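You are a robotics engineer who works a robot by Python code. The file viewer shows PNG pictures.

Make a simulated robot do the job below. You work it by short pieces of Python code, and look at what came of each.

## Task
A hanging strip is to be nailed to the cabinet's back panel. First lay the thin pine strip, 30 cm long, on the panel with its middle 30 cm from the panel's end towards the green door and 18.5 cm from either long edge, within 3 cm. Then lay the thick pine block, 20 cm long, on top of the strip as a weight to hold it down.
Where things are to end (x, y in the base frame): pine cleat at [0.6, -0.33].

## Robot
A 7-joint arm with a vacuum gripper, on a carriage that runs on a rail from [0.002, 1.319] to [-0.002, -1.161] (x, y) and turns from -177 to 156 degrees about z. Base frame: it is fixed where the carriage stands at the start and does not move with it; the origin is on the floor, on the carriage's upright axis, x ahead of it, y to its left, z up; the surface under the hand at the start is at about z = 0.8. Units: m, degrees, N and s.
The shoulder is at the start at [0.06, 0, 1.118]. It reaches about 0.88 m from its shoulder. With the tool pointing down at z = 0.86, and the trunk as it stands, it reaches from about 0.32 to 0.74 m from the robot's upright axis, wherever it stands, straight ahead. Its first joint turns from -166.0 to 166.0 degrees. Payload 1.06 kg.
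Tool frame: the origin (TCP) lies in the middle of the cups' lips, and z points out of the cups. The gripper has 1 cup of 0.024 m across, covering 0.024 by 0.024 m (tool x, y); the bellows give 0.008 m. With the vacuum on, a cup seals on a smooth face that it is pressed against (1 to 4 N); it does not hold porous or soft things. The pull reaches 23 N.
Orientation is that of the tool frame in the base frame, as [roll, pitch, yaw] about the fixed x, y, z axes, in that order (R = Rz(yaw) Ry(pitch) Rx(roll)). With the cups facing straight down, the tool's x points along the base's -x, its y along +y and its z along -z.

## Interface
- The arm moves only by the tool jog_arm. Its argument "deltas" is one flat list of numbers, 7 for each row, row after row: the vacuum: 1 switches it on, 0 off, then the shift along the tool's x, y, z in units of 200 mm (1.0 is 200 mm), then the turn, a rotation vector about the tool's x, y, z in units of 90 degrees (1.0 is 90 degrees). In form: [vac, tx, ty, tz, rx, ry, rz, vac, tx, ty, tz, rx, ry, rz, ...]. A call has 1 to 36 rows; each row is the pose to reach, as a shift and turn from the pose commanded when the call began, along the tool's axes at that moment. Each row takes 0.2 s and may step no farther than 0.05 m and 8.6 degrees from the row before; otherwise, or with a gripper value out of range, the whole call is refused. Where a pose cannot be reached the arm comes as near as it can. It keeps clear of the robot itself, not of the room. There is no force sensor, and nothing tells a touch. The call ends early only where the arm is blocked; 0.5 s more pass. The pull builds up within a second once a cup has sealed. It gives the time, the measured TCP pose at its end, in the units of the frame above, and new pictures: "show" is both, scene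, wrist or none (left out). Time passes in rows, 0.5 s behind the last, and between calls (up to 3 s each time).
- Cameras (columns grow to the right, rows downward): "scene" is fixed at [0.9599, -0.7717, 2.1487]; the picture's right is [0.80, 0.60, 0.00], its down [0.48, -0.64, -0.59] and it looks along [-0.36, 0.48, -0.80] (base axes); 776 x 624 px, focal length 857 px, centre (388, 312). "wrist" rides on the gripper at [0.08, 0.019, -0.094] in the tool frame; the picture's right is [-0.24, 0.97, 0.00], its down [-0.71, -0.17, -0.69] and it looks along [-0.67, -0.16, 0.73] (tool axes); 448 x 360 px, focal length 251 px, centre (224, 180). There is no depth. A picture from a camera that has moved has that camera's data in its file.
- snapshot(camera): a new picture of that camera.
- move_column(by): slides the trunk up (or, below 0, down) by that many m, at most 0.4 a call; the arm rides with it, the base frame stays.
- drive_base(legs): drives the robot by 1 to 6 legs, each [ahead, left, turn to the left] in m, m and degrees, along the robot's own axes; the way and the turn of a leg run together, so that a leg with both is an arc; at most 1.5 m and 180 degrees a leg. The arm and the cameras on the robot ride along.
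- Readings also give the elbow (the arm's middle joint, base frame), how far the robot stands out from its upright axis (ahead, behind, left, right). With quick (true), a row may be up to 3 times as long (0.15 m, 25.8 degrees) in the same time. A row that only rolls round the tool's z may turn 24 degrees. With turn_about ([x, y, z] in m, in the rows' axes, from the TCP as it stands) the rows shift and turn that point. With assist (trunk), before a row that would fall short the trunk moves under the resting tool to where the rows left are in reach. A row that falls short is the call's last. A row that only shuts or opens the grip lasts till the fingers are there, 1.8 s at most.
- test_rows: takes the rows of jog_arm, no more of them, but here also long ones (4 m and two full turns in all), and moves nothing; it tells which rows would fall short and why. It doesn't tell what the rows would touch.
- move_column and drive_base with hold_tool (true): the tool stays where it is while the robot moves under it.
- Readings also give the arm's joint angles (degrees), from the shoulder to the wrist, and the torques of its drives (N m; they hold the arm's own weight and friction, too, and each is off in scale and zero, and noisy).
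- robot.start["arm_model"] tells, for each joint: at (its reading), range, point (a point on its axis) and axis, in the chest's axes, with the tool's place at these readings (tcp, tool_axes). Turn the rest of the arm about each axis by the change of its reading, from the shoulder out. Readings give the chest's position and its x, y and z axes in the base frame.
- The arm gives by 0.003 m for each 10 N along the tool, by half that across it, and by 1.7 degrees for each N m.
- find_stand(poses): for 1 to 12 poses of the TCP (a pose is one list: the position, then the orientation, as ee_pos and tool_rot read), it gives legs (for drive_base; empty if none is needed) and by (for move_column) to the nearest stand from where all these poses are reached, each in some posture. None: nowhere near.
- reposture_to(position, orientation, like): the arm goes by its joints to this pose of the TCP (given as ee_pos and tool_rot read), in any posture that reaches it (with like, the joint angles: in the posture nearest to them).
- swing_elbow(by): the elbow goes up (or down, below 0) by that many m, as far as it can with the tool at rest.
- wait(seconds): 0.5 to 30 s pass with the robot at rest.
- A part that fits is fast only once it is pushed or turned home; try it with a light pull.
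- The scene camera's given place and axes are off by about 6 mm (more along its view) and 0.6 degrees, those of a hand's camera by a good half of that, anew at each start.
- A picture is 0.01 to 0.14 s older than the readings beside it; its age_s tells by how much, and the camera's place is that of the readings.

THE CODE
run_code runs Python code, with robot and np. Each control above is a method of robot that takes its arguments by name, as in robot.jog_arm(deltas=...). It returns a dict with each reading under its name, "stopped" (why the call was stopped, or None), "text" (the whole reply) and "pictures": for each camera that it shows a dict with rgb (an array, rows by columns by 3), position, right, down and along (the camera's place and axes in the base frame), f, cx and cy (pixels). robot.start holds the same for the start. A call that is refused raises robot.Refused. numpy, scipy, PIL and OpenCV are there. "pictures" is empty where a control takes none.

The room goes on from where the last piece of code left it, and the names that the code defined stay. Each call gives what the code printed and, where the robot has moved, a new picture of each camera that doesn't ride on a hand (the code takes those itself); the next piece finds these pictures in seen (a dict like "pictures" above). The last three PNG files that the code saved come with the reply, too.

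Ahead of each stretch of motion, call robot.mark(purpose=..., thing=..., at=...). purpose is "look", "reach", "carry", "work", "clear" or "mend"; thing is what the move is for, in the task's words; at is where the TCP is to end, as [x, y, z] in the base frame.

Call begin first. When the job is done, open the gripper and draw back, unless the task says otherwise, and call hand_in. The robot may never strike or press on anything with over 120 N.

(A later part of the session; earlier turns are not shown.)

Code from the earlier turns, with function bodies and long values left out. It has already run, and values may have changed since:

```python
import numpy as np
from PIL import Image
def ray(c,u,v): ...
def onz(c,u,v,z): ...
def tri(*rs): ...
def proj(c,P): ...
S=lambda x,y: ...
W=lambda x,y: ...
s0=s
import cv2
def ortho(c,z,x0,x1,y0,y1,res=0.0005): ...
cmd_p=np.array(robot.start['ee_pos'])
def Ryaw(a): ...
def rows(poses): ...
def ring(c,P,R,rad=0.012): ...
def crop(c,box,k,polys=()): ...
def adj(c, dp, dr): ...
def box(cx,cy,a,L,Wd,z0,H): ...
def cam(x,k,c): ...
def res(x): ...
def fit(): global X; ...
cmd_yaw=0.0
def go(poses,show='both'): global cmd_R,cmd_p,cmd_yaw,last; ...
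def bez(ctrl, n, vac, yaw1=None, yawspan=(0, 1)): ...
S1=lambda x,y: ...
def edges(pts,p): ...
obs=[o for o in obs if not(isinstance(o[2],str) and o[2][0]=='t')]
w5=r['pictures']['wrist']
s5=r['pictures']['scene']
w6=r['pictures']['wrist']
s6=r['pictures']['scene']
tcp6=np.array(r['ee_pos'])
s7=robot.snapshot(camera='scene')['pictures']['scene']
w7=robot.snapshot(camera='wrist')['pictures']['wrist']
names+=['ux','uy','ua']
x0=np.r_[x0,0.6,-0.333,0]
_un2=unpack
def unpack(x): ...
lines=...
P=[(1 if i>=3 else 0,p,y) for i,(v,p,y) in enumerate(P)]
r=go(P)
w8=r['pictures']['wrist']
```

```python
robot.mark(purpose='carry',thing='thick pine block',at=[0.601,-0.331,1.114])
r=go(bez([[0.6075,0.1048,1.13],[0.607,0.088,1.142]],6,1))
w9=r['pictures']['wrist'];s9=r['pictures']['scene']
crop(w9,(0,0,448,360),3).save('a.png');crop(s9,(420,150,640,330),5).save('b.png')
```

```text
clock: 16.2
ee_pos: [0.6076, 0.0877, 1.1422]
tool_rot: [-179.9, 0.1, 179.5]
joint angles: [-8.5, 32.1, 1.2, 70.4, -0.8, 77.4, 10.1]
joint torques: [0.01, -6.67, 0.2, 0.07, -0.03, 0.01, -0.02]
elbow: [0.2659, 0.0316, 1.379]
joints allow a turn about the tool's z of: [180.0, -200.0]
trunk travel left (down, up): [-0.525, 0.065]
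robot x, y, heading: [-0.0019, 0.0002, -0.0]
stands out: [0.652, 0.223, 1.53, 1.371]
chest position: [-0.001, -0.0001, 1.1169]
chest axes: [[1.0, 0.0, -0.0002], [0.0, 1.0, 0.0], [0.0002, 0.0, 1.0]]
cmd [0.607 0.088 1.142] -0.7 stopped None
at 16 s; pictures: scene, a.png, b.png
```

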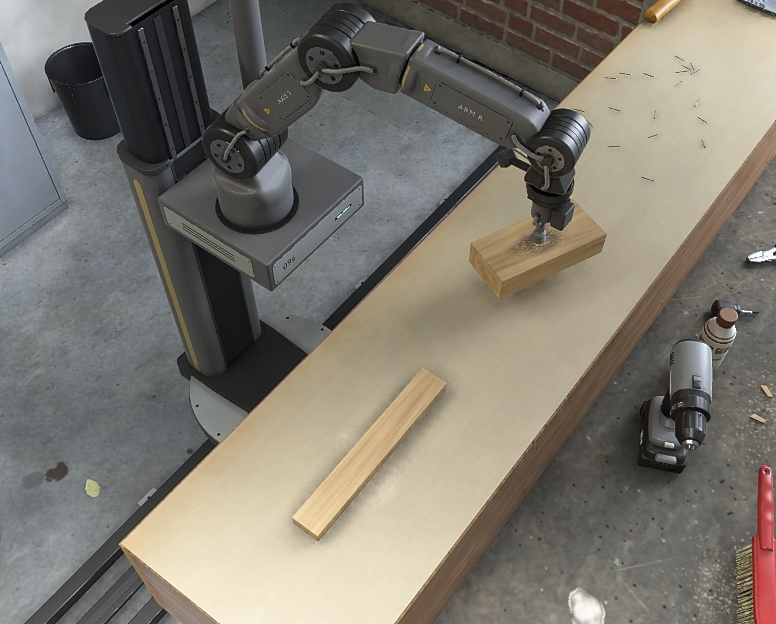

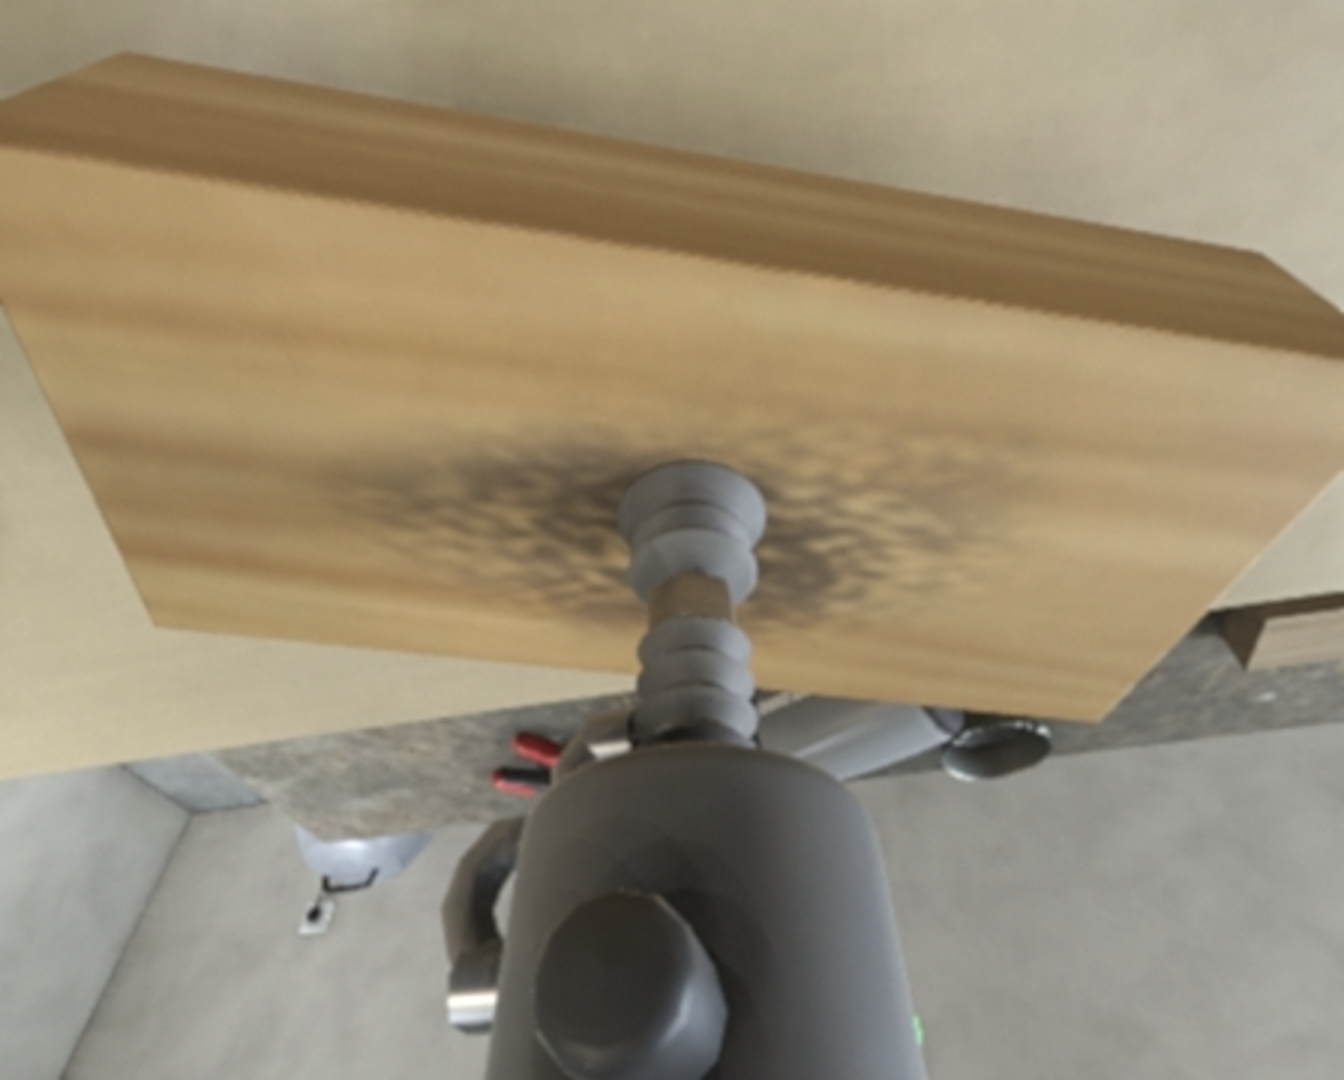

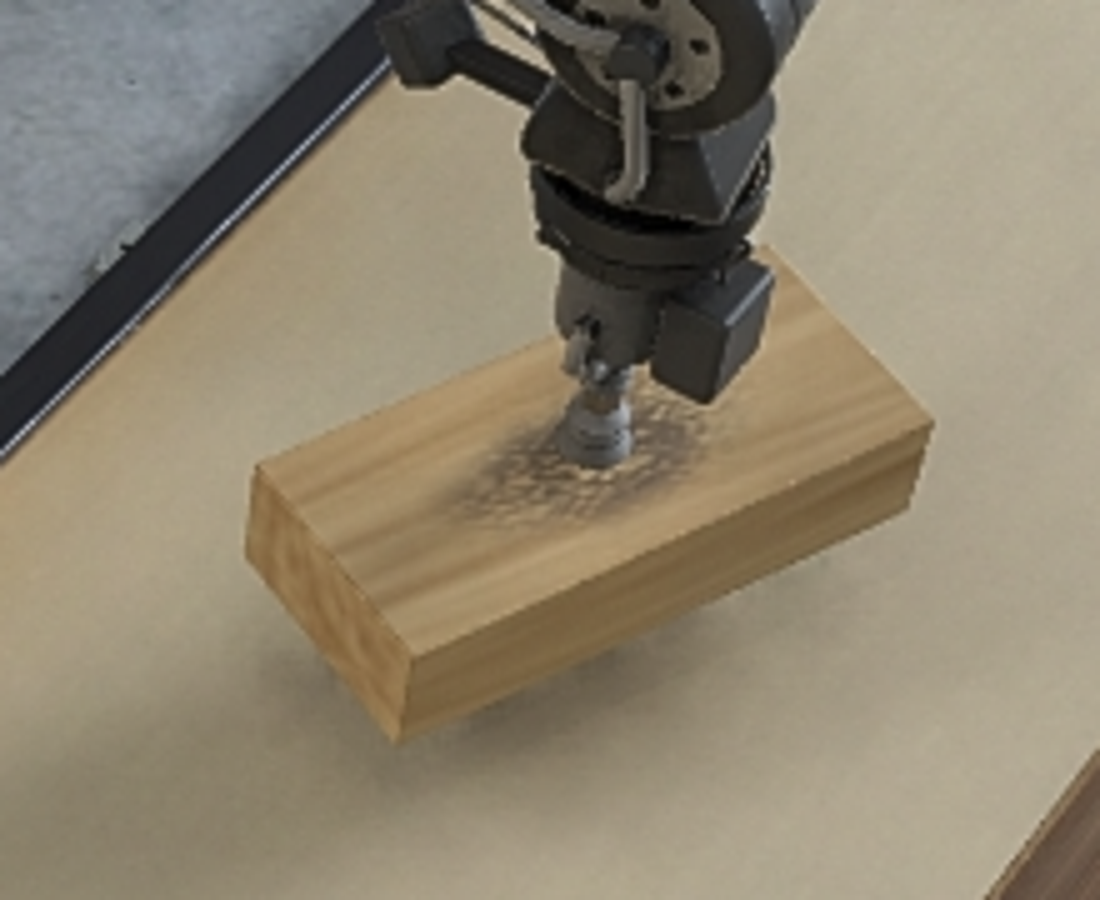

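```python
robot.mark(purpose='carry',thing='thick pine block',at=[0.601,-0.332,1.114])
P=bez([[0.605,-0.05,1.155],[0.6008,-0.3335,1.165],[0.6008,-0.3335,1.128]],17,1,22.8,(0.0,0.85))
print(np.round([list(p)+[y] for v,p,y in P],3))
t=robot.test_rows(deltas=rows(P))['text'];print(t)
if 'every row' in t:
    r=go(P)
    w10=r['pictures']['wrist'];s10=r['pictures']['scene']
    crop(w10,(0,0,448,360),3).save('a.png');crop(s10,(270,330,470,560),6).save('b.png')
```

```text
[[ 0.607  0.084  1.142 -0.693]
 [ 0.607  0.074  1.143 -0.592]
 [ 0.607  0.056  1.145 -0.185]
 [ 0.606  0.032  1.147  0.792]
 [ 0.606  0.003  1.148  2.552]
 [ 0.605 -0.031  1.15   5.165]
 [ 0.605 -0.067  1.152  8.504]
 [ 0.604 -0.106  1.153 12.245]
 [ 0.604 -0.146  1.154 15.937]
 [ 0.603 -0.185  1.154 19.107]
 [ 0.602 -0.222  1.153 21.38 ]
 [ 0.602 -0.255  1.151 22.578]
 [ 0.602 -0.284  1.148 22.8  ]
 [ 0.601 -0.308  1.144 22.8  ]
 [ 0.601 -0.324  1.138 22.8  ]
 [ 0.601 -0.333  1.131 22.8  ]
 [ 0.601 -0.334  1.128 22.8  ]]
every row is in reach
clock: 20.1
ee_pos: [0.6024, -0.3311, 1.127]
tool_rot: [-179.9, 0.2, -157.4]
joint angles: [31.3, 53.0, -0.7, 36.8, 0.6, 89.9, -54.2]
joint torques: [-0.08, -9.96, 0.28, 0.1, -0.02, -0.02, -0.02]
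elbow: [0.3035, -0.1472, 1.2881]
joints allow a turn about the tool's z of: [230.0, -120.0]
trunk travel left (down, up): [-0.525, 0.065]
robot x, y, heading: [-0.0019, 0.0002, -0.0]
stands out: [0.654, 0.223, 1.53, 1.371]
chest position: [-0.0011, -0.0002, 1.1169]
chest axes: [[1.0, 0.0, -0.0002], [0.0, 1.0, 0.0001], [0.0002, -0.0001, 1.0]]
cmd [ 0.6008 -0.3335  1.128 ] 22.8 stopped None
at 20 s; pictures: scene, a.png, b.png
```

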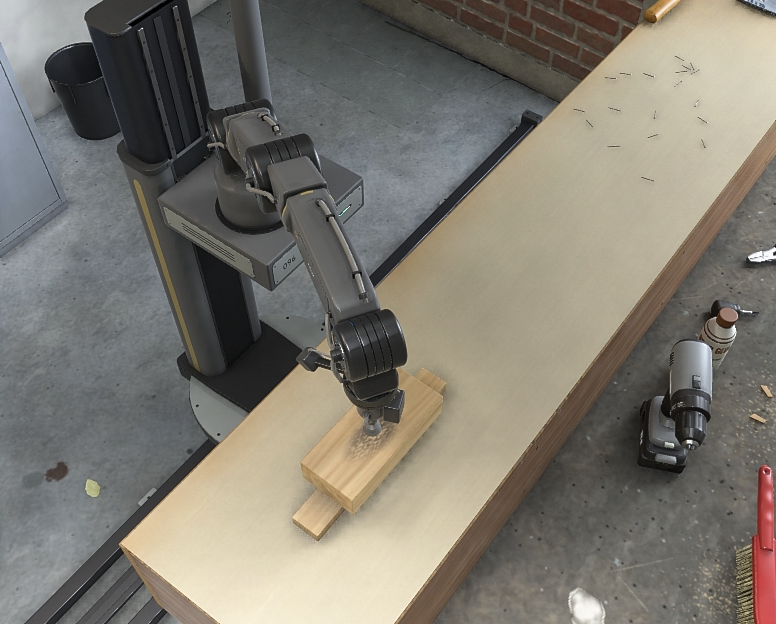

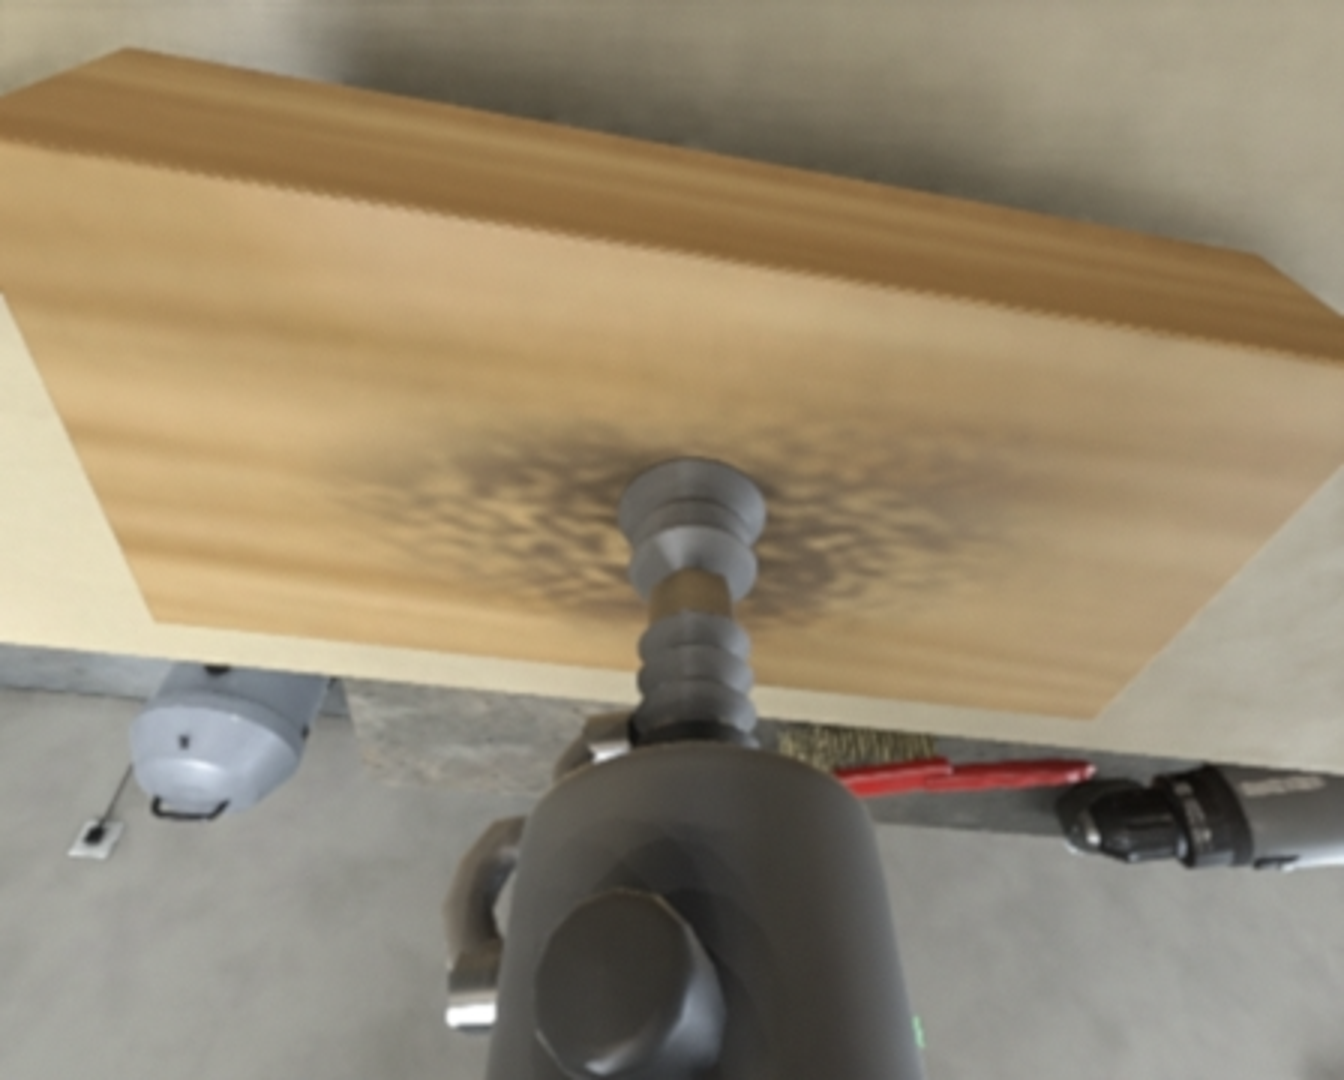

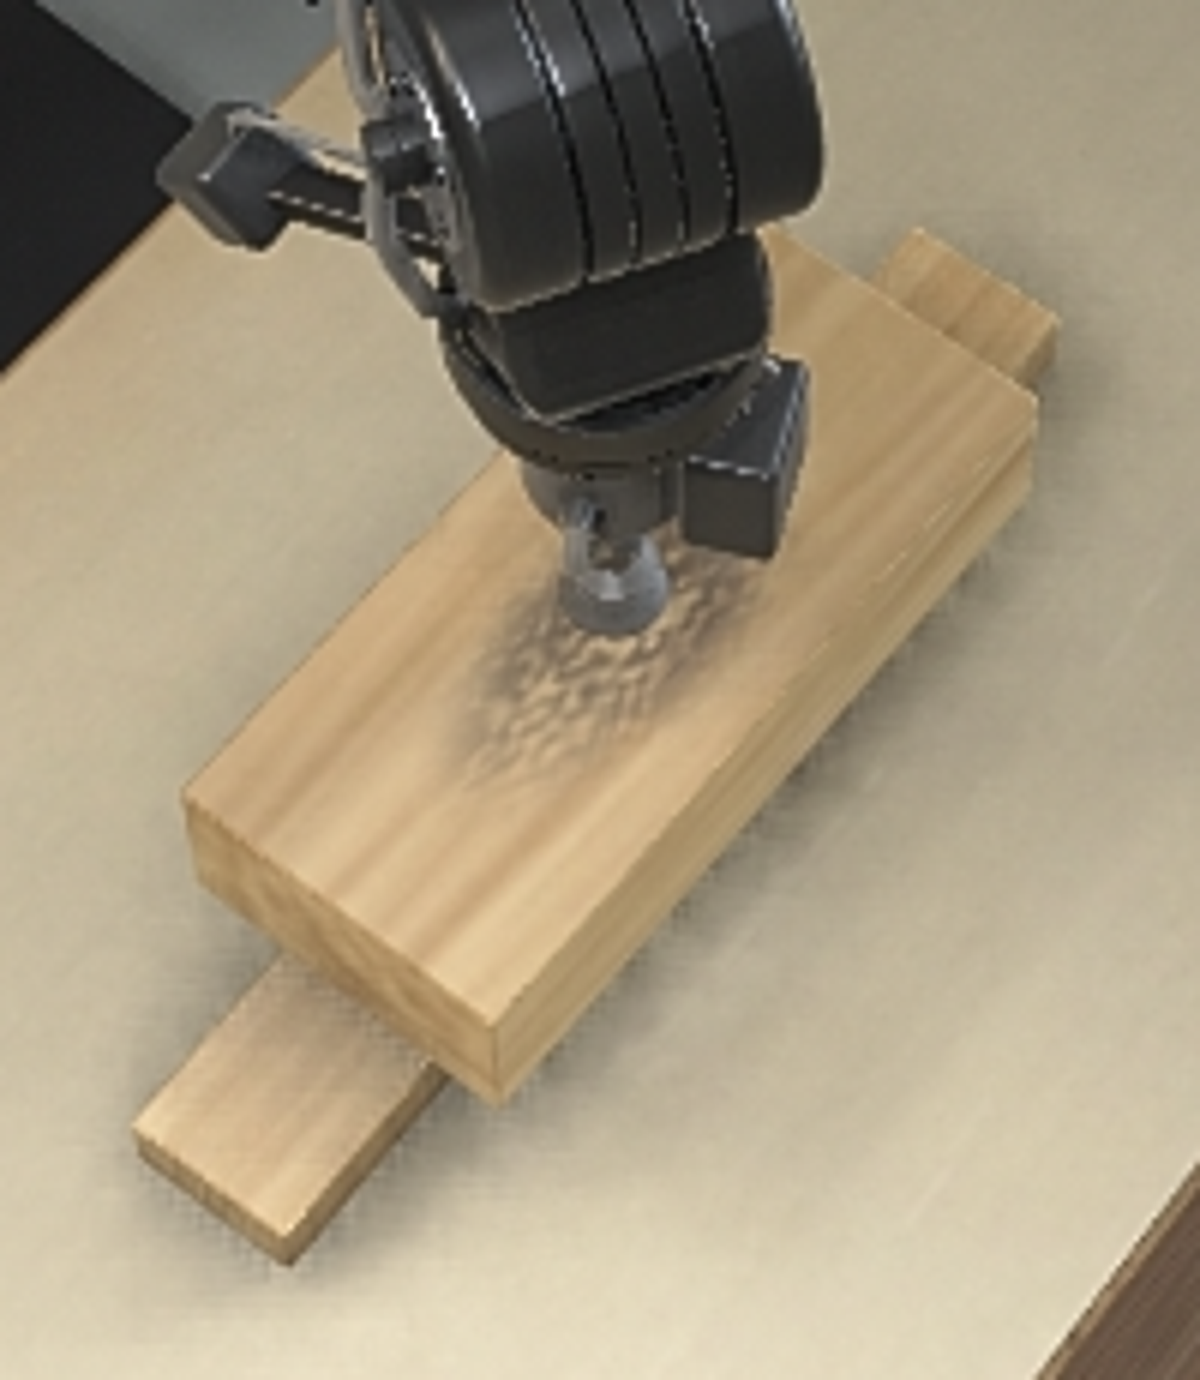

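```python
c=cam(X,'s',s10);S2=lambda x,y:(270+x/6,330+y/6)
A,B,C=[onz(c,*S2(*xy),1.1275) for xy in [(183,797),(495,1023),(1038,400)]]
ctr=(A+C)/2;print(A,B,C,ctr,np.degrees(np.arctan2(-(C-B)[0],(C-B)[1])),np.linalg.norm(C-B),np.linalg.norm(A-B))
U=[onz(c,*S2(*xy),1.0715) for xy in [(134,1128),(287,1237),(1060,319),(919,226)]];uc=np.mean(U,0);print(uc)
dxy=(uc-ctr)[:2];print(dxy)
if np.abs(dxy).max()<0.006:
    robot.mark(purpose='carry',thing='thick pine block',at=[0.602,-0.331,1.114])
    r=go(bez([[cmd_p[0]+dxy[0],cmd_p[1]+dxy[1],1.12],[cmd_p[0]+dxy[0],cmd_p[1]+dxy[1],1.1125]],4,1))
    w11=r['pictures']['wrist'];s11=r['pictures']['scene']
    crop(w11,(0,0,448,360),3).save('a.png');crop(s11,(270,330,470,560),6).save('b.png')
```

```text
[ 0.5584 -0.431   1.1275] [ 0.6463 -0.4311  1.1275] [ 0.6498 -0.2335  1.1275] [ 0.6041 -0.3323  1.1275] -1.0043070634745033 0.1975557967401744 0.08792712951516245
[ 0.6022 -0.3305  1.0715]
[-0.0019  0.0018]
clock: 21.1
ee_pos: [0.5995, -0.3303, 1.1163]
tool_rot: [-179.8, 0.3, -157.0]
joint angles: [31.3, 51.7, -0.6, 41.3, 0.6, 86.8, -54.7]
joint torques: [1.21, -3.54, -0.58, 3.46, -0.29, 0.23, -0.07]
elbow: [0.3003, -0.1449, 1.2947]
joints allow a turn about the tool's z of: [240.0, -120.0]
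trunk travel left (down, up): [-0.525, 0.065]
robot x, y, heading: [-0.0019, 0.0002, -0.0]
stands out: [0.651, 0.223, 1.53, 1.371]
chest position: [-0.0012, 0.0001, 1.1171]
chest axes: [[1.0, 0.0001, 0.0], [-0.0001, 1.0, -0.0002], [0.0, 0.0002, 1.0]]
cmd [ 0.5989 -0.3317  1.1125] 22.8 stopped None
at 21 s; pictures: scene, a.png, b.png
```

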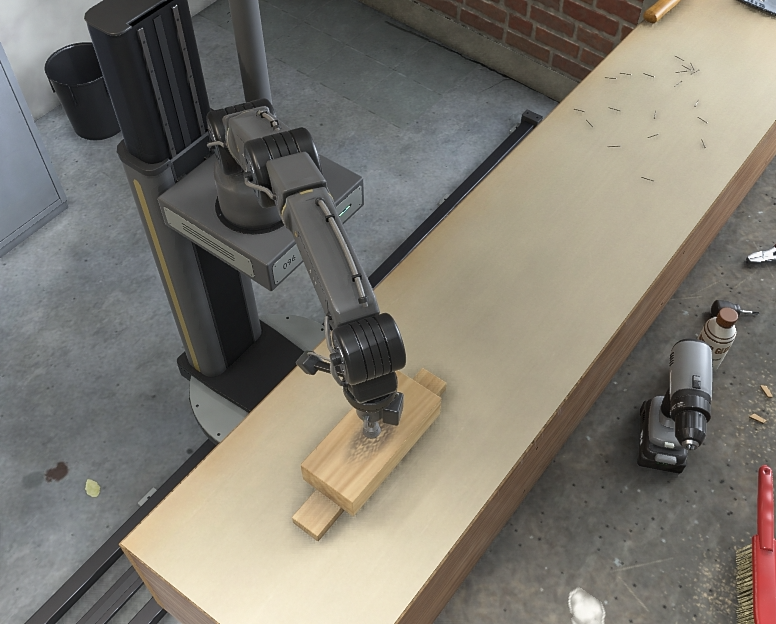

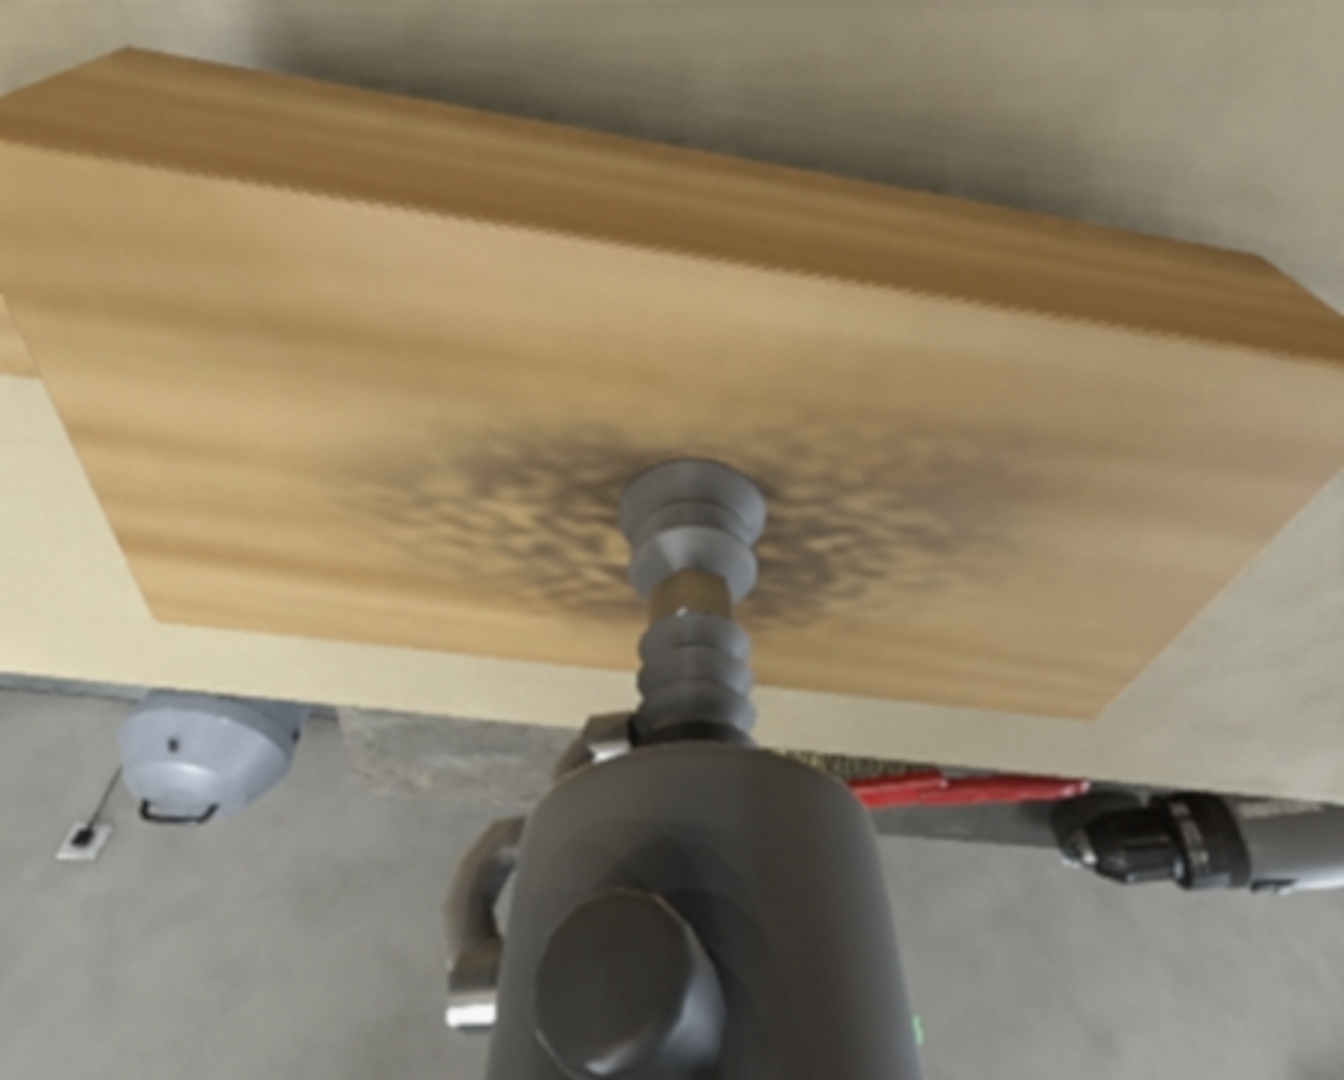

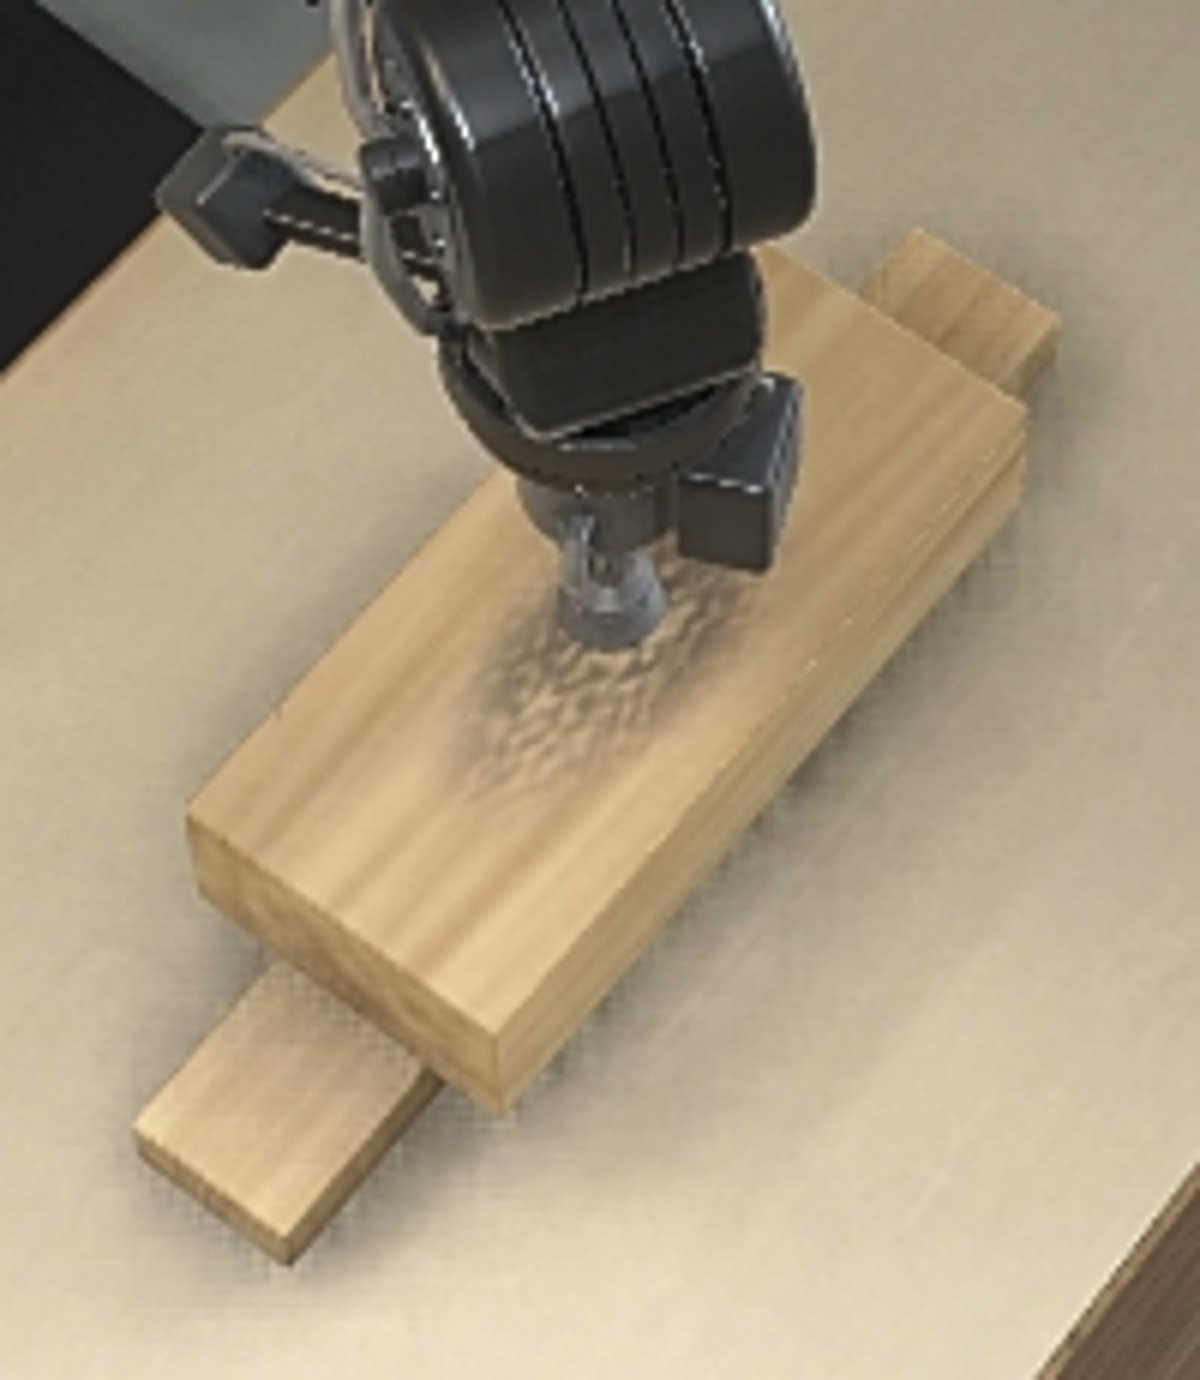

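```python
robot.mark(purpose='clear',thing='thick pine block',at=[0.51,-0.27,1.25])
p=cmd_p.copy()
P=[(0,p,cmd_yaw)]*4+bez([[p[0],p[1],1.17],[0.575,-0.315,1.20],[0.51,-0.27,1.25]],8,0)
t=robot.test_rows(deltas=rows(P))['text'];print(t)
if 'every row' in t:
    r=go(P)
    w12=r['pictures']['wrist'];s12=r['pictures']['scene']
    crop(w12,(0,0,448,360),3).save('a.png');crop(s12,(270,330,470,560),6).save('b.png')
```

```text
every row is in reach
clock: 24.4
ee_pos: [0.5111, -0.268, 1.2492]
tool_rot: [-179.8, 0.2, -157.0]
joint angles: [30.5, 25.8, -0.5, 62.5, 0.3, 91.3, -53.9]
joint torques: [0.04, -17.27, 0.16, -10.14, -0.03, 0.14, -0.06]
elbow: [0.214, -0.0928, 1.3993]
joints allow a turn about the tool's z of: [240.0, -130.0]
trunk travel left (down, up): [-0.525, 0.065]
robot x, y, heading: [-0.0019, 0.0002, -0.0]
stands out: [0.563, 0.223, 1.53, 1.371]
chest position: [-0.0012, -0.0001, 1.1169]
chest axes: [[1.0, 0.0, 0.0], [0.0, 1.0, 0.0], [0.0, 0.0, 1.0]]
cmd [ 0.51 -0.27  1.25] 22.8 stopped None
at 24 s; pictures: scene, a.png, b.png
```

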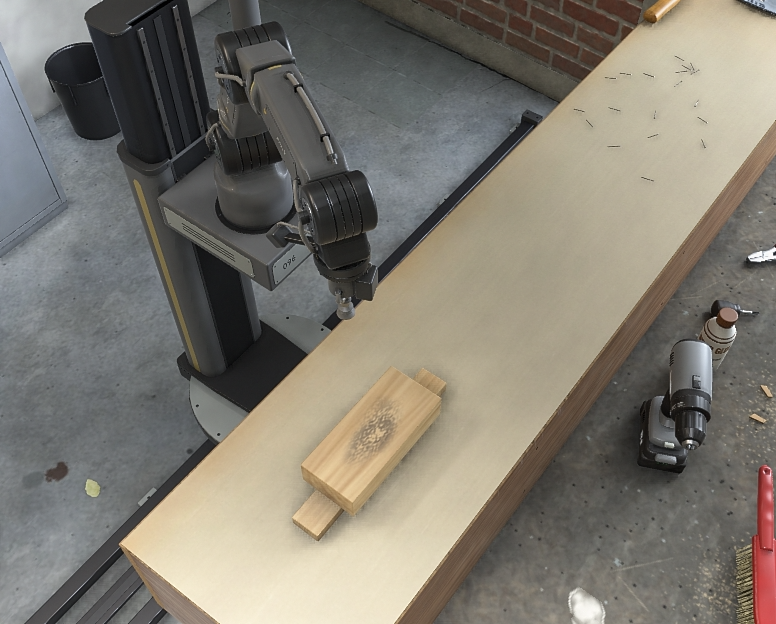

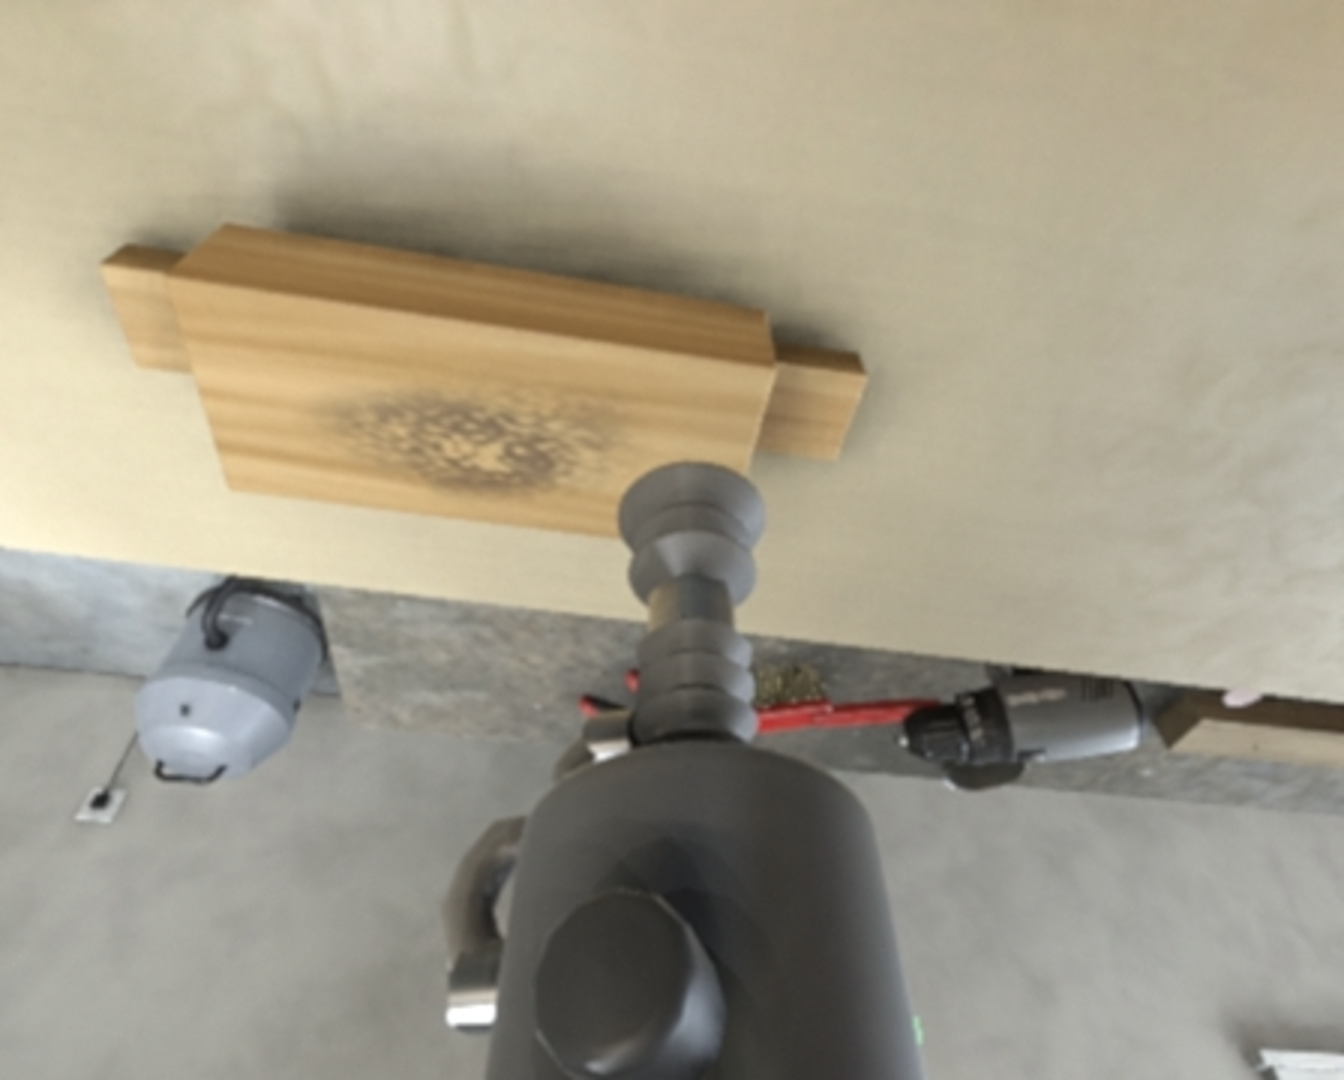

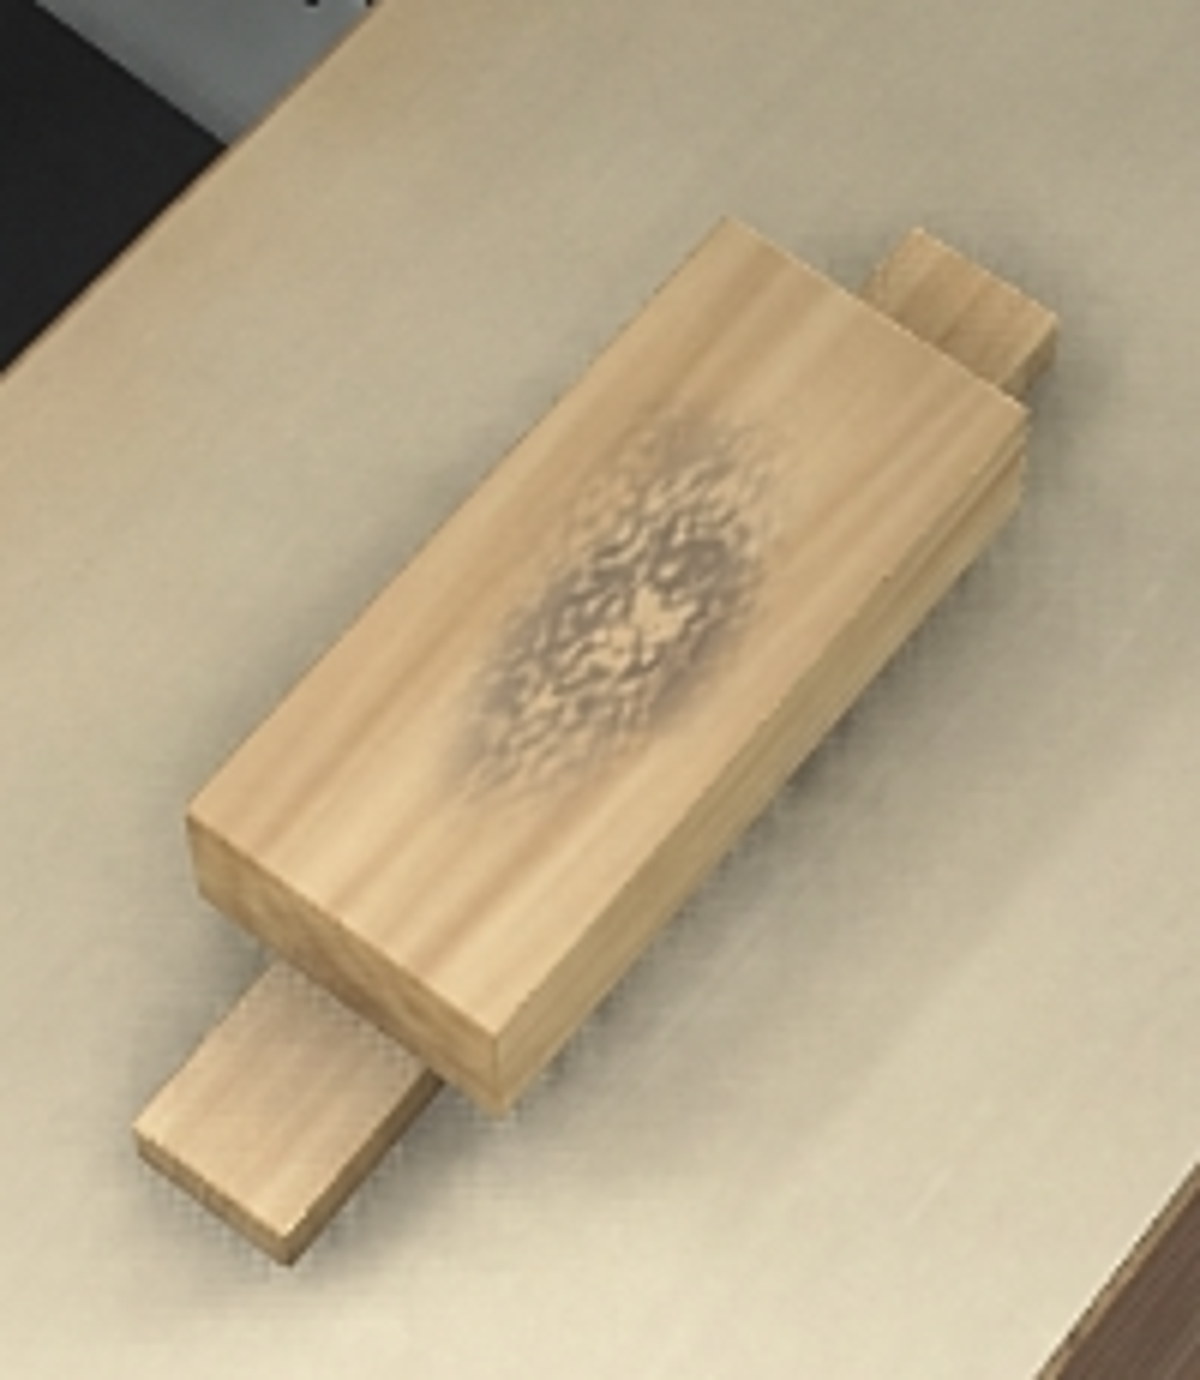

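```python
s13=robot.snapshot(camera='scene')['pictures']['scene']
print('change',np.abs(cv2.GaussianBlur(s13['rgb'].astype(np.float32)-s12['rgb'],(0,0),1.5)).max())
c=cam(X,'s',s13);q,_=unpack(X)
uc=np.mean([onz(c,*S2(*xy),1.0715) for xy in [(134,1128),(287,1237),(1060,319),(919,226)]],0)
bc=np.mean([onz(c,*S2(*xy),1.1155) for xy in [(186,815),(497,1037),(1030,410),(727,214)]],0)
a=np.radians(q['pa']);ex=np.array([np.cos(a),np.sin(a),0]);ey=np.array([-np.sin(a),np.cos(a),0])
print('strip',uc,'block',bc,'from end',uc@ey-q['ye'],'from edges',uc@ex-q['xn'],q['xf']-uc@ex)
d=np.abs(cv2.GaussianBlur(s13['rgb'].astype(np.float32)-s0['rgb'],(0,0),1)).max(-1)
Image.fromarray(np.clip(d*5,0,255).astype(np.uint8)).save('d.png')
```

```text
change 1.571483
strip [ 0.6022 -0.3305  1.0715] block [ 0.6013 -0.3299  1.1155] from end 0.3090412003412727 from edges 0.18366354145990665 0.17027147254072428
at 24 s; pictures: d.png
```

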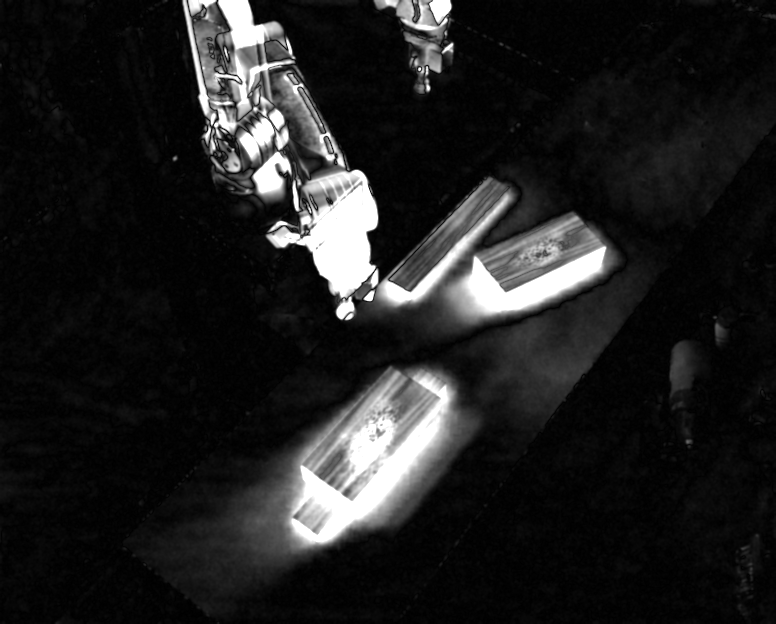

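Request:
hand_in()

```text
Handed in.
```

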